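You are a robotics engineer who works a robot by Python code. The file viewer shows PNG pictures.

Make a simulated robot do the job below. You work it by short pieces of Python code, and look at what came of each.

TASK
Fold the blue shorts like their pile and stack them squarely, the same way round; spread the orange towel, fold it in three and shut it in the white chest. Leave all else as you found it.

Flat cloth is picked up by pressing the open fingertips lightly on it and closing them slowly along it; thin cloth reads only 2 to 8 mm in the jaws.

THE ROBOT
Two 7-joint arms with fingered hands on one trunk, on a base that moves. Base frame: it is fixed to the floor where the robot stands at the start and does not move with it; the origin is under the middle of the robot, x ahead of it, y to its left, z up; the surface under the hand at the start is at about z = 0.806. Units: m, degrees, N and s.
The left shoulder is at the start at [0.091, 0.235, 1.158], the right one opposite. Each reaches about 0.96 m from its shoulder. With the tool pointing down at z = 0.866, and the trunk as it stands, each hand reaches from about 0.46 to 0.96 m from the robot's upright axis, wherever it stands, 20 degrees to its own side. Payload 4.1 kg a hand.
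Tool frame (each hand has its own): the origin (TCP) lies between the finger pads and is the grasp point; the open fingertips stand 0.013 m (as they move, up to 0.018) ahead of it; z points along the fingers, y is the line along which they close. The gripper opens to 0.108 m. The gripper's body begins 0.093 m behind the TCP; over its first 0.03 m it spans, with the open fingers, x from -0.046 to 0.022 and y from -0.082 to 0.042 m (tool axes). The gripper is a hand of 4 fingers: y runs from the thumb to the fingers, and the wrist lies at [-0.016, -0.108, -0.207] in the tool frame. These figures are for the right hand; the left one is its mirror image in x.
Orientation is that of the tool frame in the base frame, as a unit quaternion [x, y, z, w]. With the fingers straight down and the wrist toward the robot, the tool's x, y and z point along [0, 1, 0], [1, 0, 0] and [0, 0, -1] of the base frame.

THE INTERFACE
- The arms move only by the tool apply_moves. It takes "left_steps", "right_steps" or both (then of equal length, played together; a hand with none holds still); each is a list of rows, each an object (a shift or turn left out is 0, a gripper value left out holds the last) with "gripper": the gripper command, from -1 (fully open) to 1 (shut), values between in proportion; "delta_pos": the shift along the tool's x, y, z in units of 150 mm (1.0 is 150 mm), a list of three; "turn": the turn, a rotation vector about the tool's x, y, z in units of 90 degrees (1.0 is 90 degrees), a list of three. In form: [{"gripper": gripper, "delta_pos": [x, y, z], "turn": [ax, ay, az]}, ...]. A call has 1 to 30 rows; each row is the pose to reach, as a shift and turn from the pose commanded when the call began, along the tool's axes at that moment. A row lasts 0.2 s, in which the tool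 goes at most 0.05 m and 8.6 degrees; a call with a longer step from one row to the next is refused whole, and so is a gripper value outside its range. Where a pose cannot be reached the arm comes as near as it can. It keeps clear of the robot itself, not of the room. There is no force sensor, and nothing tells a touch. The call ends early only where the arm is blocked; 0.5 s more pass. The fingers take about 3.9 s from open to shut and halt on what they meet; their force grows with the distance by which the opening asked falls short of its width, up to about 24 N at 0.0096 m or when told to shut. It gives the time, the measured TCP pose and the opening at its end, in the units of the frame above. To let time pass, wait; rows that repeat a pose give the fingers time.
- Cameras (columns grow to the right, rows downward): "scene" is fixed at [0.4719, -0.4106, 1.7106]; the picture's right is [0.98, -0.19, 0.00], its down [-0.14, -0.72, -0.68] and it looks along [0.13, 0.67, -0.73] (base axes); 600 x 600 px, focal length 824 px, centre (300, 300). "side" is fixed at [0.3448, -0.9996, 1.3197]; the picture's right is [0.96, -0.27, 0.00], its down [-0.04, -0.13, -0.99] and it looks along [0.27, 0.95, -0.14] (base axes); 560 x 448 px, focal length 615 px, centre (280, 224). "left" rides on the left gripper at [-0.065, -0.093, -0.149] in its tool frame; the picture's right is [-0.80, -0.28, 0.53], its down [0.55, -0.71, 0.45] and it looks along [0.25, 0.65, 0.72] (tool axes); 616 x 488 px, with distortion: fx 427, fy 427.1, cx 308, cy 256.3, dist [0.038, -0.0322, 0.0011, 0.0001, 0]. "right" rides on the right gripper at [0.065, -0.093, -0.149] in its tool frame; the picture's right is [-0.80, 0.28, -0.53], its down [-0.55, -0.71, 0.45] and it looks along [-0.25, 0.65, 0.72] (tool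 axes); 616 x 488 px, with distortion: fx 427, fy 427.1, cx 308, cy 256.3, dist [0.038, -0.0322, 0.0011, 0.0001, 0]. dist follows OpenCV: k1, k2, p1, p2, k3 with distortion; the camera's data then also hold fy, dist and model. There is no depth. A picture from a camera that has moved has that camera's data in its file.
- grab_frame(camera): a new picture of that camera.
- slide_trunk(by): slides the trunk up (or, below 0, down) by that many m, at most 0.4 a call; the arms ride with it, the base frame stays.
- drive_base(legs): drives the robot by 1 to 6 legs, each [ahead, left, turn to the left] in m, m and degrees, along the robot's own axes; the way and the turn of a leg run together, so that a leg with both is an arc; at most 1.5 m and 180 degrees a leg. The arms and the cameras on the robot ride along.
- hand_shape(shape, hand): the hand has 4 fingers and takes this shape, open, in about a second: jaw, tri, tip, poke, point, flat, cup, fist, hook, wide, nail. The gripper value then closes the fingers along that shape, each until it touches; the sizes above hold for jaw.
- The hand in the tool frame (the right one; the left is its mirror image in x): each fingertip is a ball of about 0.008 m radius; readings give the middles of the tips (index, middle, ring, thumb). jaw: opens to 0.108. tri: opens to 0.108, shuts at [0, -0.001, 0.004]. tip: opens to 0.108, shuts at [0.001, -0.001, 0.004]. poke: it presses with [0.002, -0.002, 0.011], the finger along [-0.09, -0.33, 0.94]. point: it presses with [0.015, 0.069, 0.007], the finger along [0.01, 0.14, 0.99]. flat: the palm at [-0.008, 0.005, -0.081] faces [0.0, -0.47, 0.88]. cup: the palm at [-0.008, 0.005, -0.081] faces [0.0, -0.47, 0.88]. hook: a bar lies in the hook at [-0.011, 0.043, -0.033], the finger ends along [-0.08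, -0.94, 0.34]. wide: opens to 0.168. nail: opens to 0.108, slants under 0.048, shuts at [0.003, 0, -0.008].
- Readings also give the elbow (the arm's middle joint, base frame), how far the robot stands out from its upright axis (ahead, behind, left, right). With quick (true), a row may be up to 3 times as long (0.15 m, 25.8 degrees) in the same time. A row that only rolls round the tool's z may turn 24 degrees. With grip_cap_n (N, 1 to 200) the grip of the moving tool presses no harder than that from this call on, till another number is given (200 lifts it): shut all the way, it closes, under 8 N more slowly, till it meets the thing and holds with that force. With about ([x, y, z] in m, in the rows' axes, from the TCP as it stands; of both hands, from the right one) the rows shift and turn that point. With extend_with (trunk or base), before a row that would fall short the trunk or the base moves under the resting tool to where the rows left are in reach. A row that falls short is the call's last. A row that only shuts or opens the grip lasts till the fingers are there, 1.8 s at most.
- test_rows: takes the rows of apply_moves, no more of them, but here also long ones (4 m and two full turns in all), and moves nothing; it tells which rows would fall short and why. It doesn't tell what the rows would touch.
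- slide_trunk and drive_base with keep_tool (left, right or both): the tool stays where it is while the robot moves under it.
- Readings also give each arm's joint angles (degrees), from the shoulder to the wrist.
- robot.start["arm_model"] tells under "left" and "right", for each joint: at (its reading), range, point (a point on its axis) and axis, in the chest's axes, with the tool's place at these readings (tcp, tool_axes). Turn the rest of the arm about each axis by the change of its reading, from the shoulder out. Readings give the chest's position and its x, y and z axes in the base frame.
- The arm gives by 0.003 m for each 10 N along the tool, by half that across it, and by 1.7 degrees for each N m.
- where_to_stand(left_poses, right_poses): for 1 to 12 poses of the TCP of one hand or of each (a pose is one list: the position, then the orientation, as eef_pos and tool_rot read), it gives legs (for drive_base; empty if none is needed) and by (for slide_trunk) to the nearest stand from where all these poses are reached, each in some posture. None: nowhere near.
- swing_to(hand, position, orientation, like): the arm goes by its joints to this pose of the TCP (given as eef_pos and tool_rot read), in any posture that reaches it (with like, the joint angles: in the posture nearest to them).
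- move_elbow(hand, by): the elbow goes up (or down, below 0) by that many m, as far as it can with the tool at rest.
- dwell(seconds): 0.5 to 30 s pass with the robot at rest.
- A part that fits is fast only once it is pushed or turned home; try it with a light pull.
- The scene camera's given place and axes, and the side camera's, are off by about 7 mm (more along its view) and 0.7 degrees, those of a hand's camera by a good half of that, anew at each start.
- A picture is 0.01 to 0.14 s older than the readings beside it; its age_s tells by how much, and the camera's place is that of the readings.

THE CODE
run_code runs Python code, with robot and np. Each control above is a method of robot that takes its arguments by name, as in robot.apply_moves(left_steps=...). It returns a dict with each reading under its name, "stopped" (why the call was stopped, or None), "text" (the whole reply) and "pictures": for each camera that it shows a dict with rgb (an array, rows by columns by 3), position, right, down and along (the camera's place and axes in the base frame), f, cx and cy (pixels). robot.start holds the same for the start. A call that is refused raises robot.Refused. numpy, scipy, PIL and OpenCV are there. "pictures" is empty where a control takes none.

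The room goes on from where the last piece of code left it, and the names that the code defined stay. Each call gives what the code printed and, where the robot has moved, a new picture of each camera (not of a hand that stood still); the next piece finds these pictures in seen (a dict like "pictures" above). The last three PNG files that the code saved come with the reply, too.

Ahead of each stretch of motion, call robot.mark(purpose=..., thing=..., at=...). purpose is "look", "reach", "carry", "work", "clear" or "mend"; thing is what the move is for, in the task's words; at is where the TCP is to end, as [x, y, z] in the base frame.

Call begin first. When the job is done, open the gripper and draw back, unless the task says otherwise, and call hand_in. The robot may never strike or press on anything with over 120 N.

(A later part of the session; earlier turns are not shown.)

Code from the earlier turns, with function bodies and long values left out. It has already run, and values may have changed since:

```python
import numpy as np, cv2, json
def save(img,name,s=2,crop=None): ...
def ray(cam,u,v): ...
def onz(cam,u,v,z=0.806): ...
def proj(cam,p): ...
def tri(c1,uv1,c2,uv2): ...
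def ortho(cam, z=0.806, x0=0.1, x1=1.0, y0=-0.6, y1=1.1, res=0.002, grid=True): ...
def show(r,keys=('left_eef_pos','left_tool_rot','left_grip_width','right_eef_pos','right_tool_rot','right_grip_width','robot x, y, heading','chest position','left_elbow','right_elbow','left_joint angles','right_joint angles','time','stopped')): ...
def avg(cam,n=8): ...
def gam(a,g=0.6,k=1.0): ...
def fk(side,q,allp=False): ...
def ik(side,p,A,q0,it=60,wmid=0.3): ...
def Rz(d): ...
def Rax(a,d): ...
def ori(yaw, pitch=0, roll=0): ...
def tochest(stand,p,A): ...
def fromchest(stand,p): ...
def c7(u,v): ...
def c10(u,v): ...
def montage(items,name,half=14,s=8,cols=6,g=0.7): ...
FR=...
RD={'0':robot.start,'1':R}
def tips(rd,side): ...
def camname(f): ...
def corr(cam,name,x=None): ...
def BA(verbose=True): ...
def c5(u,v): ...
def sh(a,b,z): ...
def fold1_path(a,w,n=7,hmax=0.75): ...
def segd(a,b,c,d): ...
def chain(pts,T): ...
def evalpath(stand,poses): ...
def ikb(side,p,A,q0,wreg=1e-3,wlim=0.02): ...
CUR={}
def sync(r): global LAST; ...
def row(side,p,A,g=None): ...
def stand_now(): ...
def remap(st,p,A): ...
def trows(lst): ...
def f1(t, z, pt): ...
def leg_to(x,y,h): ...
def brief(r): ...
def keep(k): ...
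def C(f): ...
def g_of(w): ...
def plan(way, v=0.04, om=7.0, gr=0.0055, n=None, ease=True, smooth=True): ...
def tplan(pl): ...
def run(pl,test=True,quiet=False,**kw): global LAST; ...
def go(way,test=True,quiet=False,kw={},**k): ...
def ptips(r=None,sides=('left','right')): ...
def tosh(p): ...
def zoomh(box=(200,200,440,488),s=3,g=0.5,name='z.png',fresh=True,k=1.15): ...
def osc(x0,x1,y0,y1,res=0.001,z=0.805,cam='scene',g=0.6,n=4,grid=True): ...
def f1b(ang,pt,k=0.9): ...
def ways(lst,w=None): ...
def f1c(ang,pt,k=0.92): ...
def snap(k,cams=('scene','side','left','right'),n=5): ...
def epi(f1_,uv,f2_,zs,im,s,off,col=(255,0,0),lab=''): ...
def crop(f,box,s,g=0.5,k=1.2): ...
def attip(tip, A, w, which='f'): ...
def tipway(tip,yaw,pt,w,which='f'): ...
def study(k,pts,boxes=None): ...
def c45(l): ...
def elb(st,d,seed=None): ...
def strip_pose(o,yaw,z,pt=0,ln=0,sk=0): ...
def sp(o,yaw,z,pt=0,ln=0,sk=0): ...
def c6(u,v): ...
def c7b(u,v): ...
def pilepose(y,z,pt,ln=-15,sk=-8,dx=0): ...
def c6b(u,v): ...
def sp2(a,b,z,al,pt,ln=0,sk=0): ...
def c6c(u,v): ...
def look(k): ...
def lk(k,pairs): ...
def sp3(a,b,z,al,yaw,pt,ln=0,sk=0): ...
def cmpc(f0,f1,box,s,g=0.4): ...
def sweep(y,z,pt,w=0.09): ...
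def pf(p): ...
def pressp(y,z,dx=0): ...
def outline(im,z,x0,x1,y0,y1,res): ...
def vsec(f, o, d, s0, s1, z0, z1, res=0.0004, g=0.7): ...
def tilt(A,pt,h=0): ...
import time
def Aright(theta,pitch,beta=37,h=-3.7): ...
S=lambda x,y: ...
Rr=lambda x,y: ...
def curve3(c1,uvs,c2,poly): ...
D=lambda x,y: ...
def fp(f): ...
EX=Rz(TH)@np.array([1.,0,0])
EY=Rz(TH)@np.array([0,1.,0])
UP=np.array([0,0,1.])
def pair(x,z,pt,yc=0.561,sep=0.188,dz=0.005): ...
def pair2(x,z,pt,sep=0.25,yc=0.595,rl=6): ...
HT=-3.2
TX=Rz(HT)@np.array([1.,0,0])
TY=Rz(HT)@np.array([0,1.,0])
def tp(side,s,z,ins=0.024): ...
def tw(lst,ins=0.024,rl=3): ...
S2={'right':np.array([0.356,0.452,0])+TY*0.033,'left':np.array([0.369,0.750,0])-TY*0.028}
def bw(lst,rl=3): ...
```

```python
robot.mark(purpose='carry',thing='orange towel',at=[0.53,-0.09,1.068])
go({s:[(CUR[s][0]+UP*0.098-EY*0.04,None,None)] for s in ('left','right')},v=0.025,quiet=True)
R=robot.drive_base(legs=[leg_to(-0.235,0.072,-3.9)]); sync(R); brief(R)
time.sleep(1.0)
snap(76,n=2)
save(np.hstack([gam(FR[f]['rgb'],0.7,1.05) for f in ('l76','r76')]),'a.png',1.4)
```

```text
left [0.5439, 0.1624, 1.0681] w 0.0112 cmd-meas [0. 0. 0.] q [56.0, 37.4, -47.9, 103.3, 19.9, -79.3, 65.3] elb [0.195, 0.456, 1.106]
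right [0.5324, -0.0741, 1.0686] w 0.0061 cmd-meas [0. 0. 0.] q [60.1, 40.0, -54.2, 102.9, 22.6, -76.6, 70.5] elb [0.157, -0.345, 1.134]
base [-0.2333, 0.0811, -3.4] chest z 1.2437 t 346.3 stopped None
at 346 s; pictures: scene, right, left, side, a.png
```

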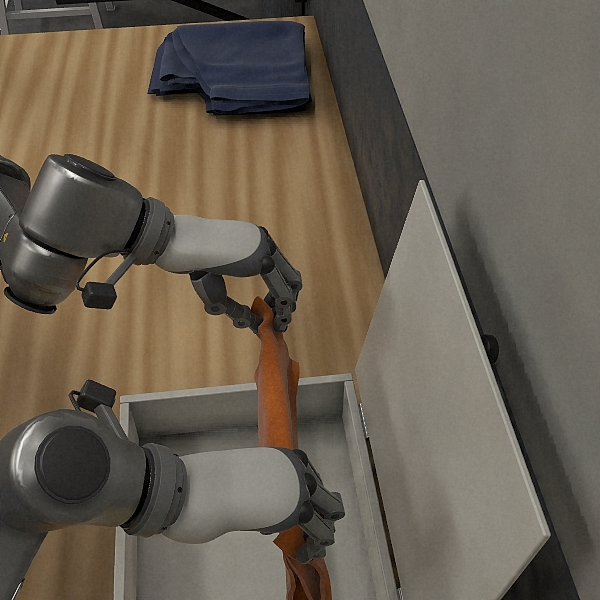

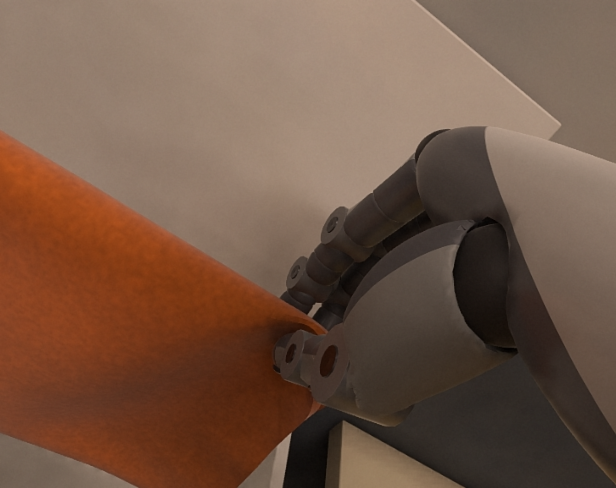

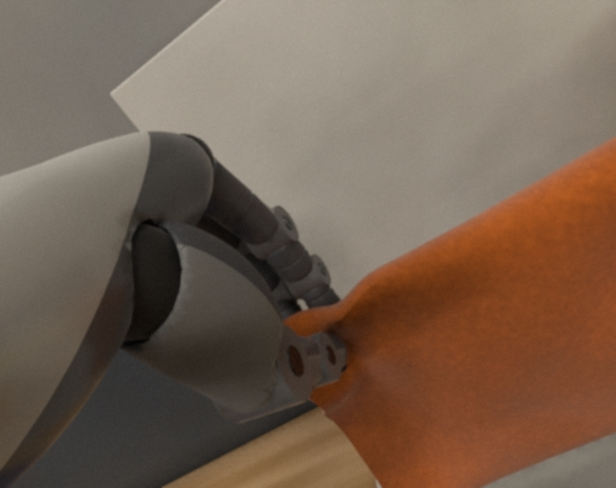

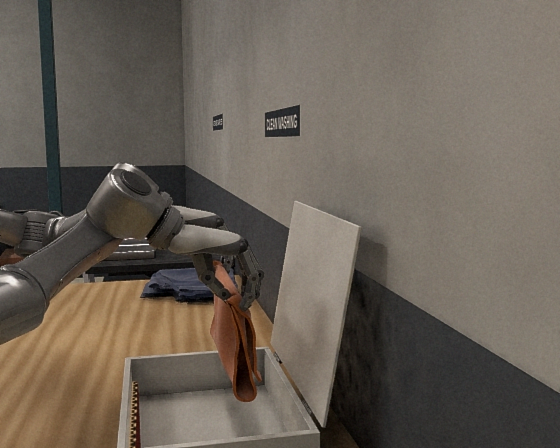

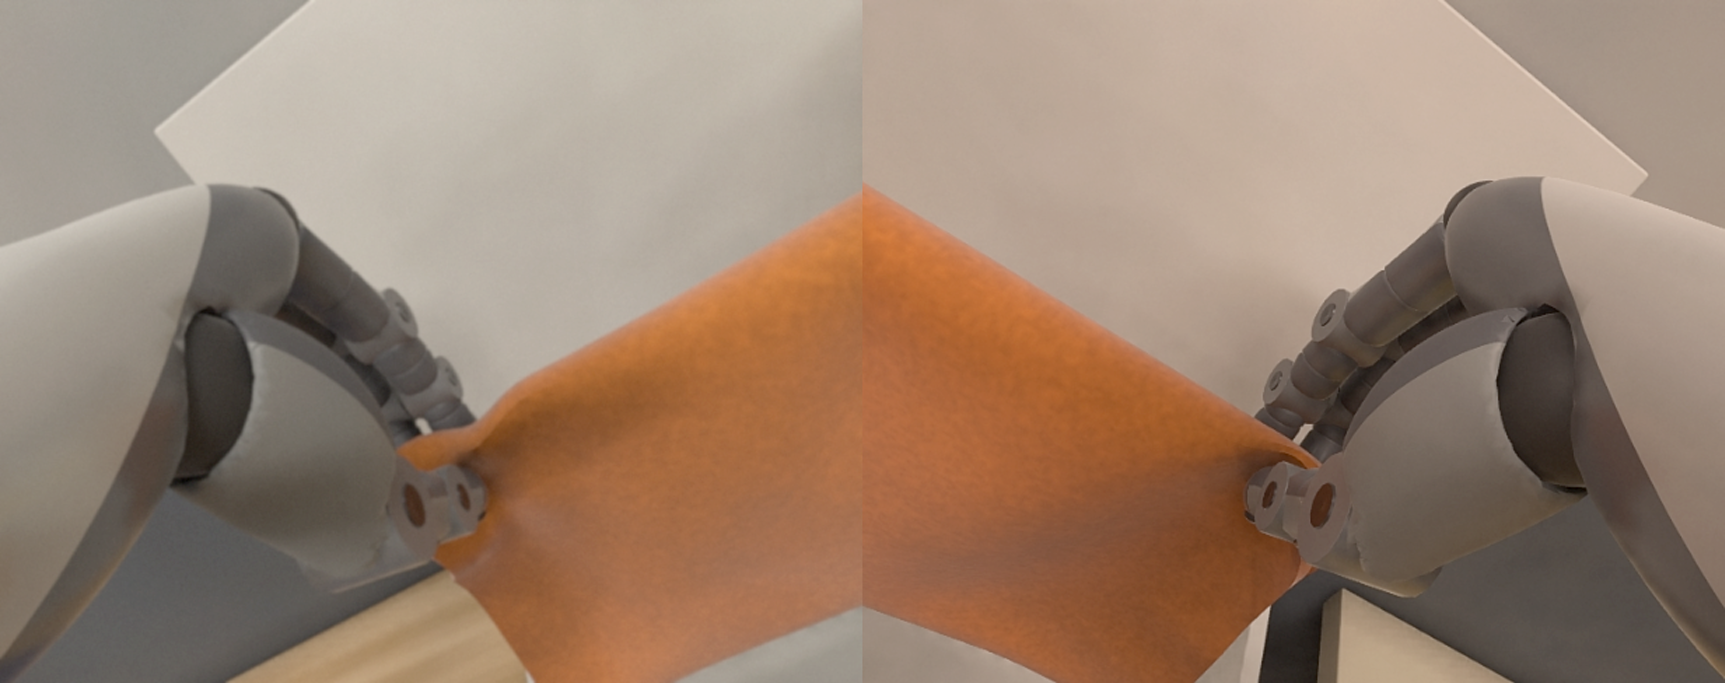

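```python
print('floor far-left',tri(C('sc72'),(343.5,417),C('l31'),(271,121)),tri(C('sc72'),(343.5,417),C('r31'),(289,37)))
print('floor near-left',onz(C('sc72'),138,437,0.812))
print('floor far-right',tri(C('l31'),(524,1),C('r2'),(311,181)))
for nm,f,uv in (('rim in NL','sc72',(130,403)),('rim in FL','sc72',(344,381)),('rim in FR','r1',(240,165)),('rim in NR','r1',(103,310)),('rim out NL','sc72',(120,396)),('rim out FL','sc72',(351,374))):
    print(nm,onz(C(f),*uv,0.884).round(4))
print('lid corners now',tri(C('l76'),(110.5,93),C('sc76'),(419,182)),tri(C('r76'),(561,124),C('sc76'),(546,538)))
im=np.hstack([gam(ortho(C(f),0.884,0.31,0.70,-0.21,0.27,0.0008),0.8,1.0) for f in ('sc72','r2','l31')]); save(im,'a.png',1)
im=np.hstack([gam(ortho(C(f),0.812,0.31,0.70,-0.21,0.27,0.0008),0.8,1.0) for f in ('sc72','r2','l31')]); save(im,'b.png',1)
save(vsec('sd76',(0,-0.10),0,0.44,0.72,0.84,1.14,0.0004),'c.png',1)
```

```text
floor far-left (array([0.6467, 0.2021, 0.8069]), np.float64(0.005040241510918394)) (array([0.6476, 0.2044, 0.8057]), np.float64(0.0024401955328150976))
floor near-left [0.3765 0.2207 0.812 ]
floor far-right (array([ 0.631 , -0.1694,  0.799 ]), np.float64(0.0013691790647361033))
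rim in NL [0.3772 0.2227 0.884 ]
rim in FL [0.6455 0.2066 0.884 ]
rim in FR [ 0.6311 -0.1709  0.884 ]
rim in NR [ 0.3468 -0.1436  0.884 ]
rim out NL [0.3654 0.2358 0.884 ]
rim out FL [0.6568 0.2159 0.884 ]
lid corners now (array([0.7129, 0.2117, 1.1904]), np.float64(0.0004747550329091568)) (array([ 0.6897, -0.1787,  1.1915]), np.float64(0.0013967355044165047))
at 346 s; pictures: a.png, b.png, c.png
```

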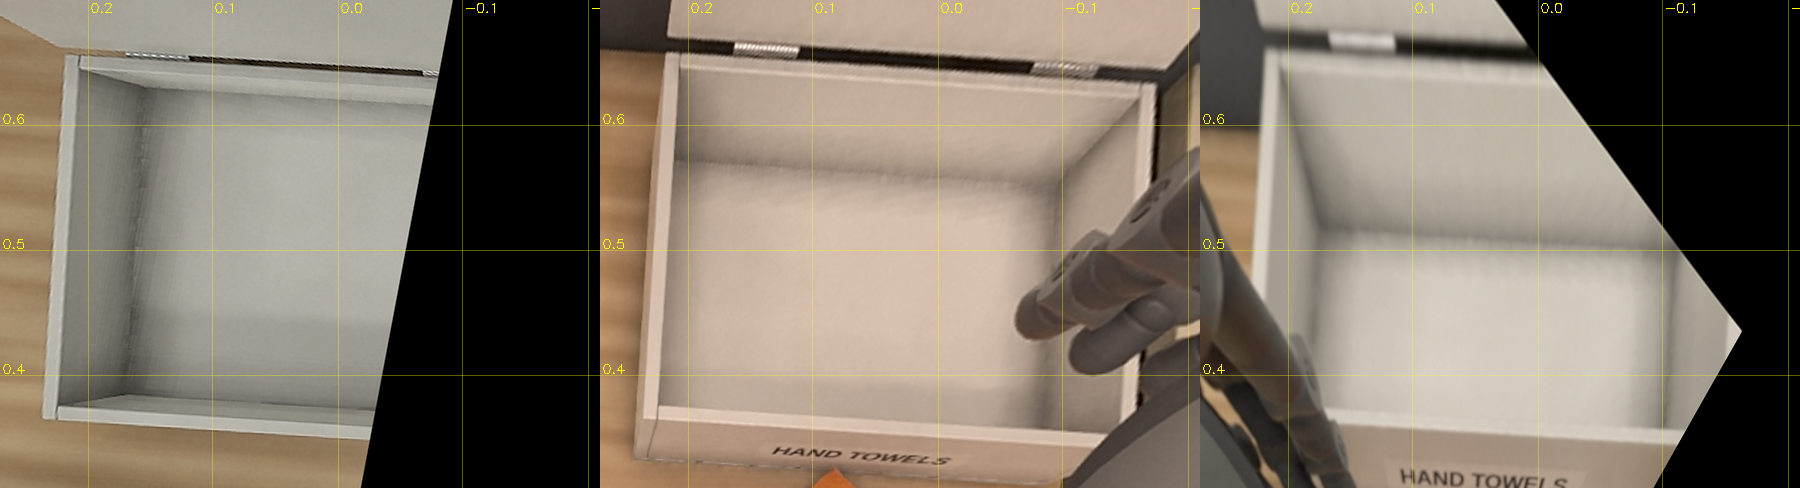

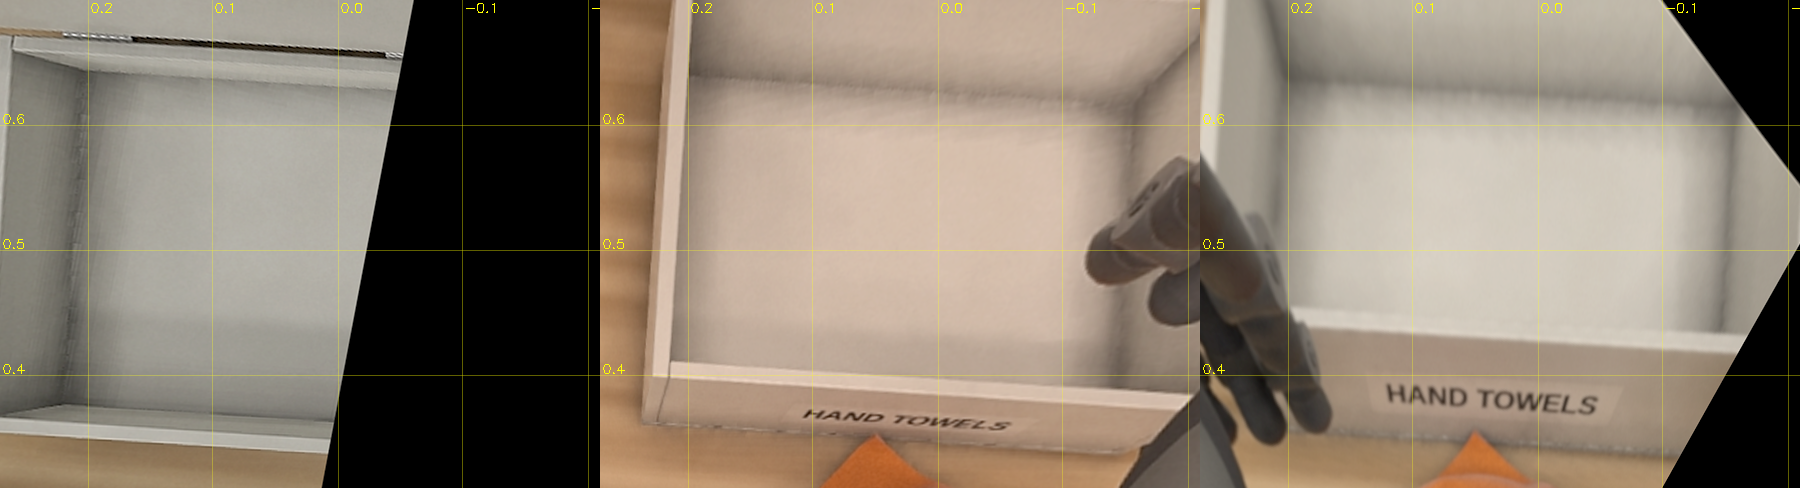

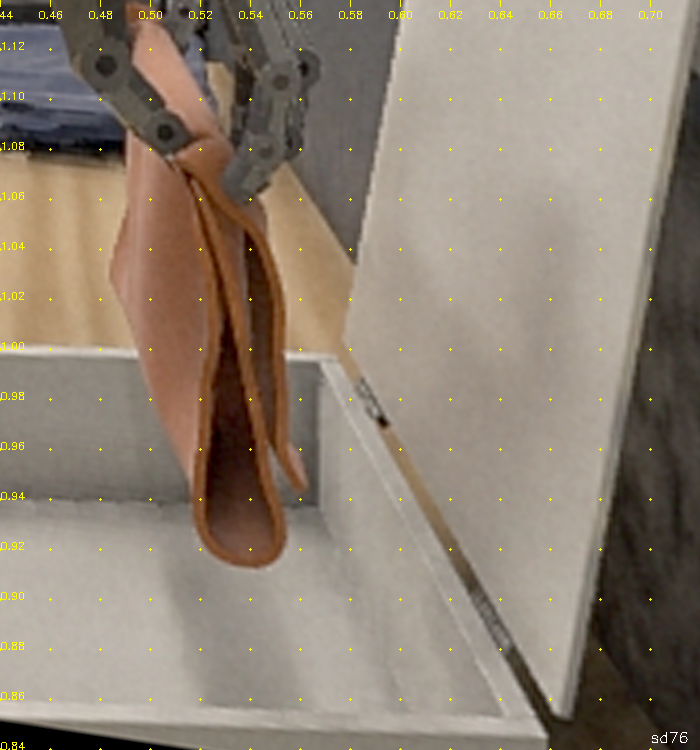

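```python
CC=np.array([0.499,0.030,0]); sepc=float(np.linalg.norm(CUR['left'][0]-CUR['right'][0])); print(sepc)
def cw(lst,rl=3):
    return {sd:[(CC+EX*u+EY*(sepc/2 if sd=='left' else -sepc/2)+UP*z,ori(-3.7,pt,rl if sd=='right' else -rl),w) for u,z,pt,w in lst] for sd in ('left','right')}
robot.mark(purpose='carry',thing='orange towel',at=[float(v) for v in CC-EX*0.028-EY*sepc/2+UP*0.834])
go(cw([(0.075,1.04,20,None),(0.094,0.995,22,None),(0.093,0.975,22,None)]),v=0.018,om=4,quiet=True)
snap(77,('side','scene'),n=1)
go(cw([(0.080,0.959,23,None),(0.048,0.938,24,None),(0.006,0.893,24,None),(-0.020,0.852,23,None),(-0.028,0.836,22,None)]),v=0.014,om=4)
snap(78,n=2)
save(np.hstack([gam(FR[f]['rgb'],0.7,1.05) for f in ('l78','r78')]),'a.png',1.4)
save(np.hstack([crop('sd77',(150,250,330,448),4,0.7,1.1),crop('sd78',(150,250,330,448),4,0.7,1.1)]),'b.png',1)
```

```text
0.23677996114536382
rows 15
left [0.4778, 0.1495, 0.8367] w 0.0109 cmd-meas [ 0.0009  0.0005 -0.0007] q [33.0, 30.4, -56.8, 95.3, -11.9, -60.5, 77.4] elb [0.093, 0.453, 0.971]
right [0.4629, -0.0859, 0.8366] w 0.0061 cmd-meas [ 0.0005 -0.0004 -0.0006] q [35.4, 35.3, -61.6, 96.7, -11.0, -60.8, 83.8] elb [0.055, -0.348, 0.993]
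base [-0.2333, 0.0812, -3.4] chest z 1.2435 t 352.2 stopped None
["left joints allow a turn about the tool's z of: [360.0, -150.0]", "right joints allow a turn about the tool's z of: [160.0, -360.0]"]
at 352 s; pictures: scene, right, left, side, a.png, b.png
```

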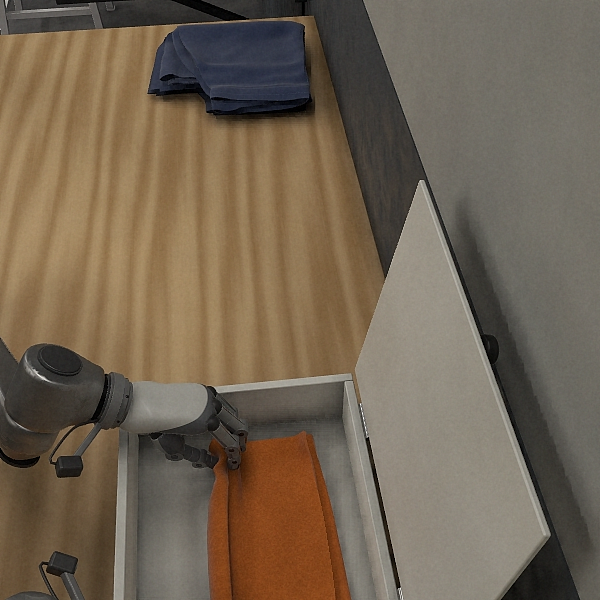

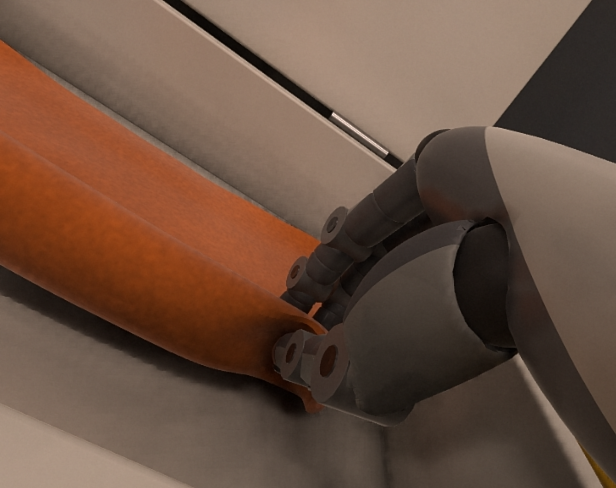

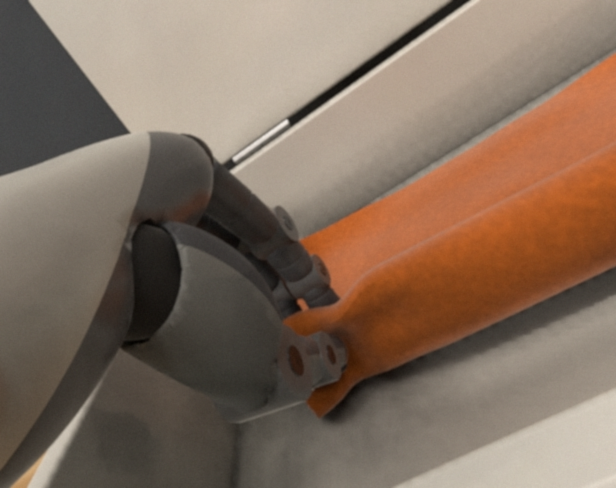

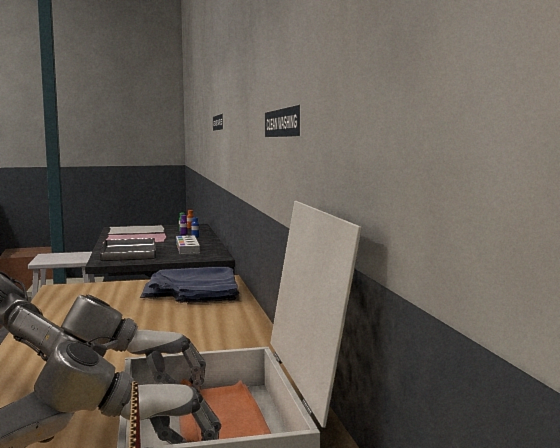

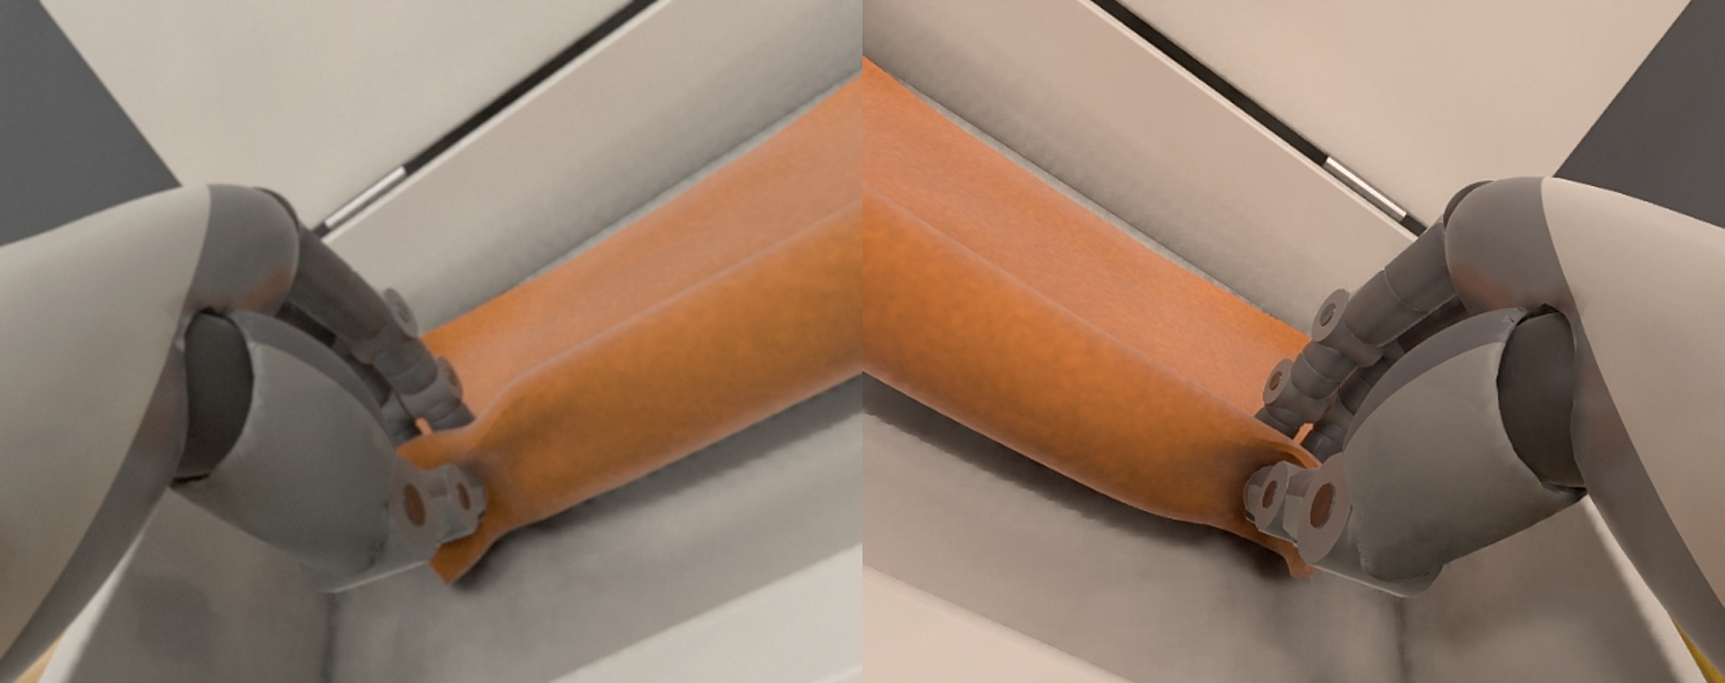

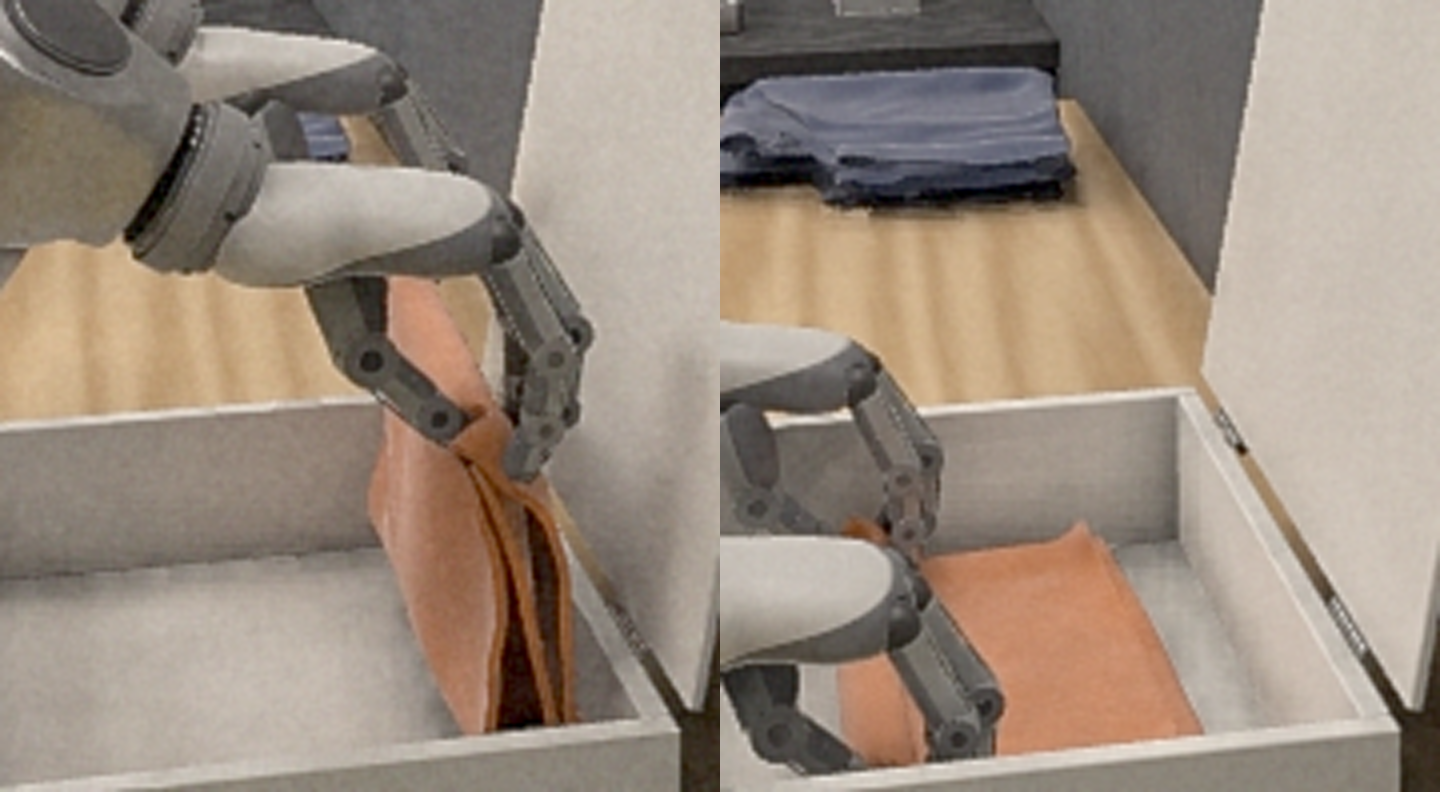

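```python
robot.mark(purpose='clear',thing='orange towel',at=[float(v) for v in CC-EX*0.07-EY*sepc/2+UP*0.98])
go(cw([(-0.031,0.836,20,0.018),(-0.043,0.840,13,0.042),(-0.054,0.852,9,0.045)]),v=0.008,gr=0.006,ease=False,quiet=True)
go(cw([(-0.058,0.90,6,0.045),(-0.062,0.99,5,0.045)]),v=0.03)
snap(79,n=5)
save(np.hstack([gam(FR[f]['rgb'],0.7,1.05) for f in ('l79','r79')]),'a.png',1.4)
save(np.hstack([gam(ortho(C(f),0.822,0.34,0.66,-0.18,0.24,0.0007),0.7,1.05) for f in ('sc79','l79','r79')]),'b.png',1)
```

```text
rows 6
left [0.4446, 0.1522, 0.9904] w 0.0435 cmd-meas [ 0.0002 -0.0001 -0.0004] q [48.2, 36.6, -48.3, 114.6, 25.5, -90.0, 67.4] elb [0.167, 0.466, 1.062]
right [0.4288, -0.0844, 0.9903] w 0.0426 cmd-meas [ 0.0007  0.0003 -0.0003] q [51.0, 43.4, -53.8, 116.7, 28.6, -85.9, 73.2] elb [0.117, -0.377, 1.095]
base [-0.2333, 0.0812, -3.4] chest z 1.2437 t 356.3 stopped None
["left joints allow a turn about the tool's z of: [240.0, -40.0]", "right joints allow a turn about the tool's z of: [90.0, -240.0]"]
at 356 s; pictures: scene, right, left, side, a.png, b.png
```

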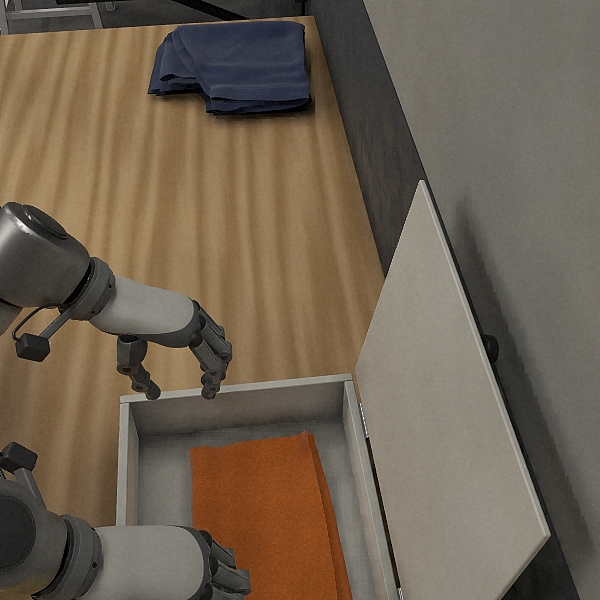

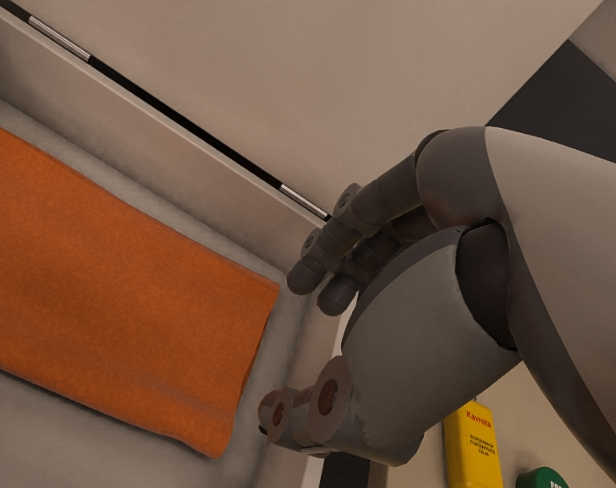

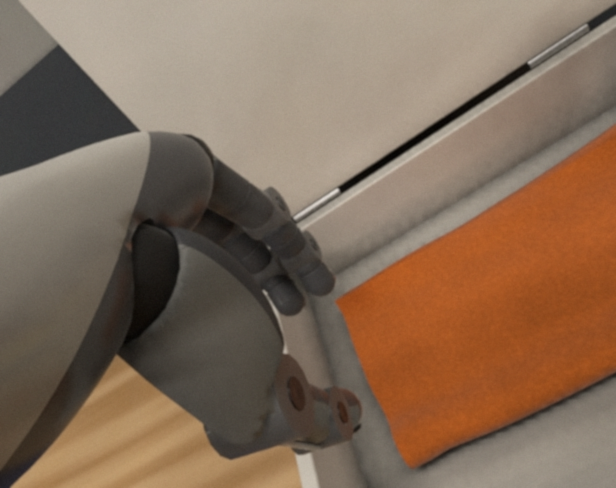

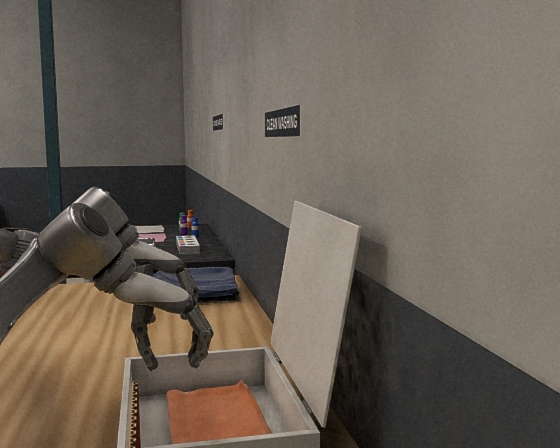

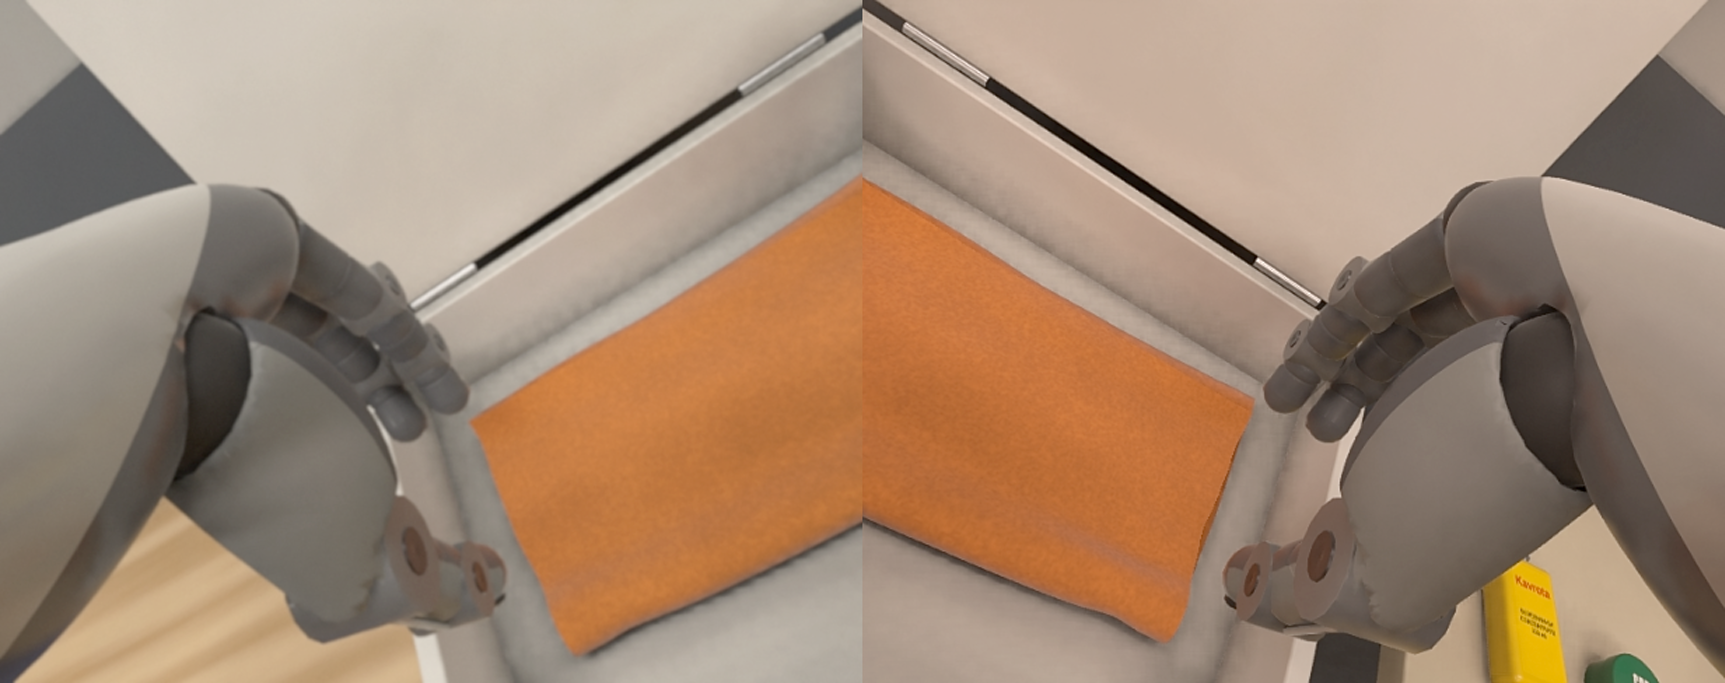

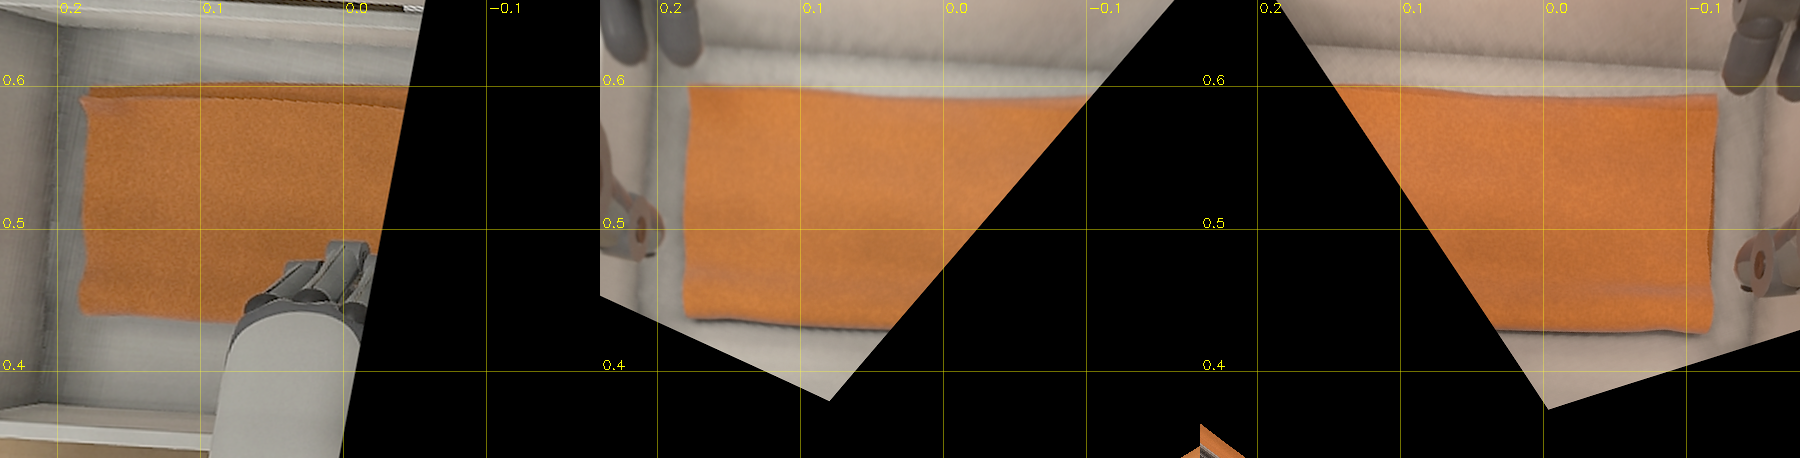

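```python
l,r=C('l79'),C('r79')
print('hinge',tri(l,(340,189),r,(90,58)),tri(l,(528,67),r,(280,186)))
save(np.hstack([crop('sc79',(400,165,460,225),10,0.8,1.1),crop('sc79',(465,320,525,380),10,0.6,1.2),crop('sc79',(505,505,565,565),10,0.8,1.1)]),'a.png',1)
save(np.hstack([vsec('sd79',(0,-0.178),-3.7,0.60,0.76,0.85,1.22,0.0004,0.9),vsec('sc79',(0,-0.134),-3.7,0.60,0.76,0.85,1.22,0.0004,0.9),vsec('sc79',(0,0.064),-3.7,0.62,0.78,0.85,1.22,0.0004,0.7)]),'b.png',1.1)
print([f for f in FR if f[0] in 'lr' and (lambda uv,Z:(Z[0]>0)&(0<uv[0,0]<616)&(0<uv[0,1]<488))(*proj(C(f),np.array([[0.73,0.02,1.16]])))])
```

```text
hinge (array([0.6542, 0.1132, 0.8883]), np.float64(0.0015807472643729415)) (array([ 0.647 , -0.0731,  0.8833]), np.float64(0.0021325114875381038))
['l4', 'r5', 'l6', 'r7', 'r8', 'r9', 'l10', 'r10', 'l36', 'r36', 'l37', 'r37', 'l38', 'r38', 'l39', 'r39', 'l40', 'l41', 'l42', 'r49']
at 356 s; pictures: a.png, b.png
```

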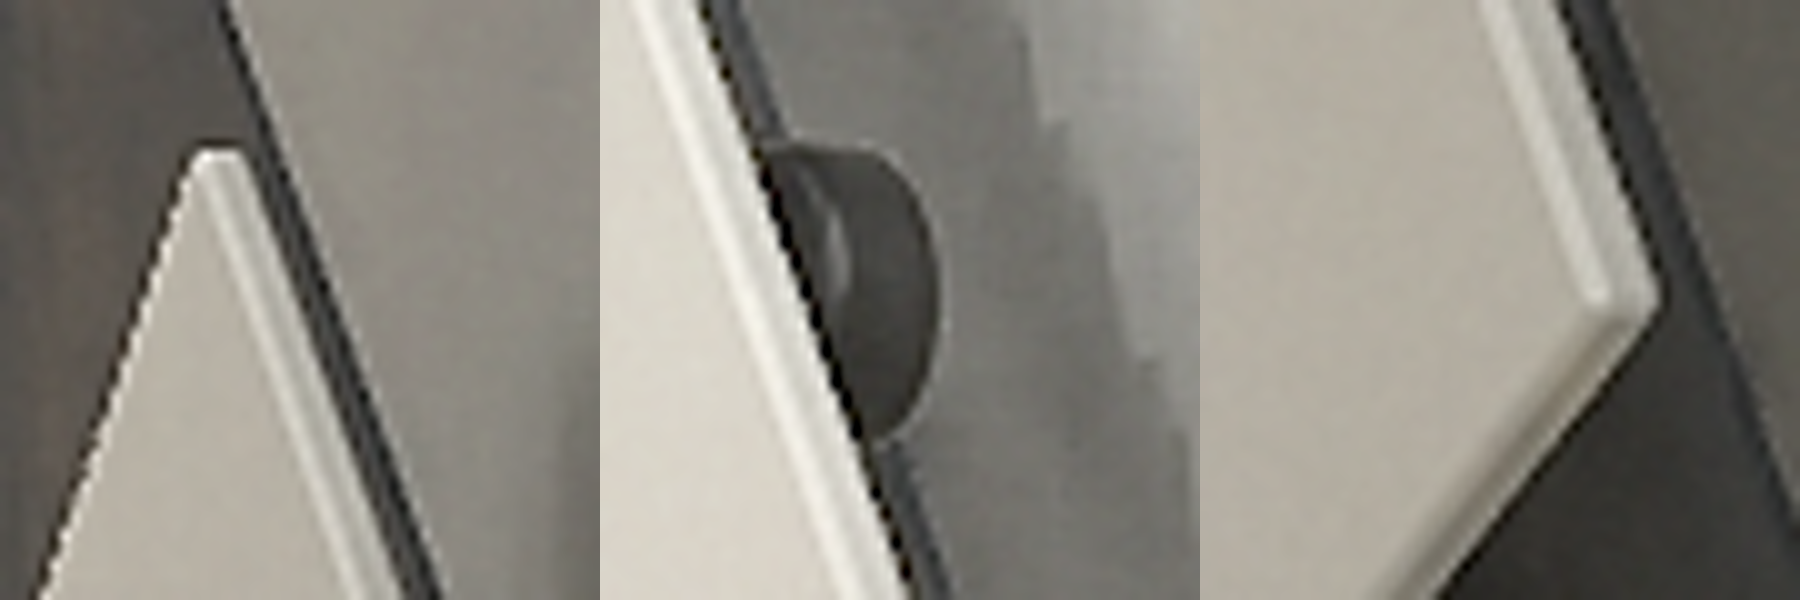

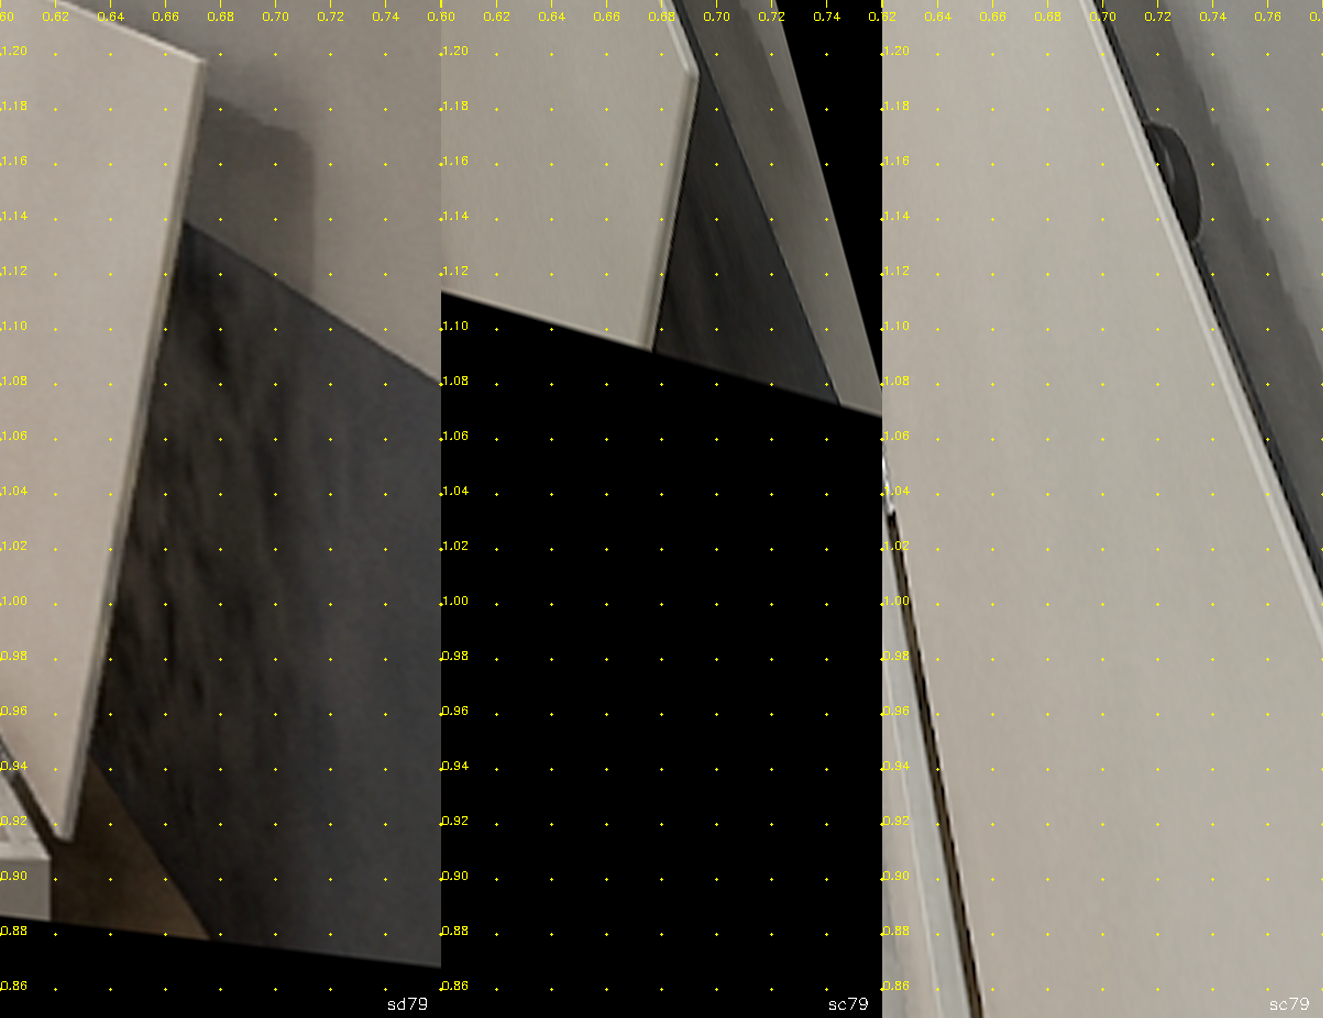

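```python
p,e=tri(C('sd79'),(299.5,105.5),C('r40'),(431,112)); print('sign',p,e,'u',(p-CC)@EX)
print('side table',tri(C('r0'),(211,354),C('r1'),(295,198)))
UH,ZH=0.151,0.886; VL=0.10
def lidpose(th,rm,ph,off=0.0025):
    t=np.radians(th); e=-EX*np.cos(t)+UP*np.sin(t); n=EX*np.sin(t)+UP*np.cos(t)
    A=ori(-3.7,ph,0); mid=CC+EX*UH+EY*VL+UP*ZH+e*rm+n*off
    return mid-A@np.array([0,0,0.0035]),A
ARC=[(99.7,0.289,14),(85,0.291,19),(70,0.293,25),(55,0.295,31),(40,0.297,37),(25,0.298,43),(12,0.299,48),(6,0.2995,50),(0,0.2995,52)]
sd={'left':LAST['left_joint angles'],'right':LAST['right_joint angles']}; st=stand_now()
for a in [(99.7,0.345,14)]+ARC:
    P,A=lidpose(*a); o=elb(st,{'left':(P,A)},sd); sd['left']=o[0][3]; print(a,P.round(3),o)
PR=(np.array([0.235,-0.16,0.98]),ori(0,0,4)); print(elb(st,{'right':PR},sd))
```

```text
sign [0.7668 0.339  1.3907] 0.0025295268840851643 u 0.2473435977251216
side table (array([ 0.7239, -0.2792,  0.8108]), np.float64(0.002475061824347604))
(99.7, 0.345, 14) [0.716 0.116 1.229] [('l', 0.0, 31, [94, 18, -54, 34, 48, -61, 36], [0.26, 0.26, 1.3])]
(99.7, 0.289, 14) [0.706 0.117 1.174] [('l', 0.0, 44, [86, 22, -54, 47, 42, -62, 44], [0.26, 0.29, 1.25])]
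(85, 0.291, 19) [0.632 0.122 1.179] [('l', 0.0, 41, [76, 33, -52, 80, 32, -74, 58], [0.25, 0.38, 1.21])]
(70, 0.293, 25) [0.557 0.126 1.165] [('l', 0.0, 34, [69, 39, -54, 102, 22, -81, 69], [0.23, 0.44, 1.18])]
(55, 0.295, 31) [0.488 0.131 1.132] [('l', 0.0, 26, [62, 43, -59, 117, 10, -86, 78], [0.21, 0.47, 1.15])]
(40, 0.297, 37) [0.429 0.135 1.082] [('l', 0.0, 18, [52, 42, -64, 125, -8, -89, 82], [0.18, 0.49, 1.09])]
(25, 0.298, 43) [0.385 0.138 1.017] [('l', 0.0, 19, [39, 39, -68, 125, -29, -86, 83], [0.12, 0.49, 1.02])]
(12, 0.299, 48) [0.362 0.139 0.953] [('l', 0.0, 26, [30, 38, -71, 118, -45, -80, 90], [0.07, 0.5, 0.98])]
(6, 0.2995, 50) [0.356 0.139 0.922] [('l', 0.0, 30, [26, 36, -71, 113, -52, -76, 94], [0.05, 0.49, 0.96])]
(0, 0.2995, 52) [0.355 0.14  0.891] [('l', 0.0, 36, [24, 35, -71, 107, -58, -73, 99], [0.03, 0.49, 0.95])]
[('r', 0.015, 1, [16, 21, -17, 143, 17, -114, 35], [-0.04, -0.29, 0.9])]
at 356 s; pictures: none, as the robot has not moved
```

```python
for a,b in [(('l54',(506,30)),('r54',(151,43))),(('r40',(76,100)),('sd79',(265,113))),(('r40',(90,157)),('sd79',(265,137))),(('r38',(153,61)),('sd79',(300,135))),(('r36',(52,110)),('sd79',(300,135)))]:
    p,e=tri(C(a[0]),a[1],C(b[0]),b[1]); print(p.round(4),round(e,4),'u',round((p-CC)@EX,4))
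for f,uv in (('sc79',(385,275)),('sc79',(350,150)),('r59',(100,72)),('l59',(500,98)),('r0',(153,321))):
    p=onz(C(f),*uv,0.801); print('table edge',f,p.round(3),round((p-CC)@EX,4))
# knuckle reach from a stored side view of the right hand
k='77'; rd=RD[k]; P=np.array(rd['right_eef_pos']); print(P,rd['right_grip_width'])
save(np.hstack([vsec('sd77',(0,P[1]+0.04),-3.7,0.50,0.66,0.93,1.10,0.00025),vsec('sd79',(0,-0.055),-3.7,0.345,0.505,0.945,1.115,0.00025)]),'a.png',1.2)
```

```text
[0.7825 0.5713 1.3734] 0.0009 u 0.248
[0.7974 0.7617 1.3914] 0.0017 u 0.2506
[0.7965 0.7621 1.3218] 0.0002 u 0.2497
[0.7685 0.3419 1.3241] 0.0009 u 0.2488
[0.7677 0.3393 1.3248] 0.0005 u 0.2482
table edge sc79 [0.771 0.459 0.801] 0.2441
table edge sc79 [0.79  0.785 0.801] 0.242
table edge r59 [0.782 0.612 0.801] 0.2452
table edge l59 [0.772 0.563 0.801] 0.2376
table edge r0 [ 0.728 -0.196  0.801] 0.2427
[ 0.5842 -0.0939  0.9746] 0.0063
at 356 s; pictures: a.png
```

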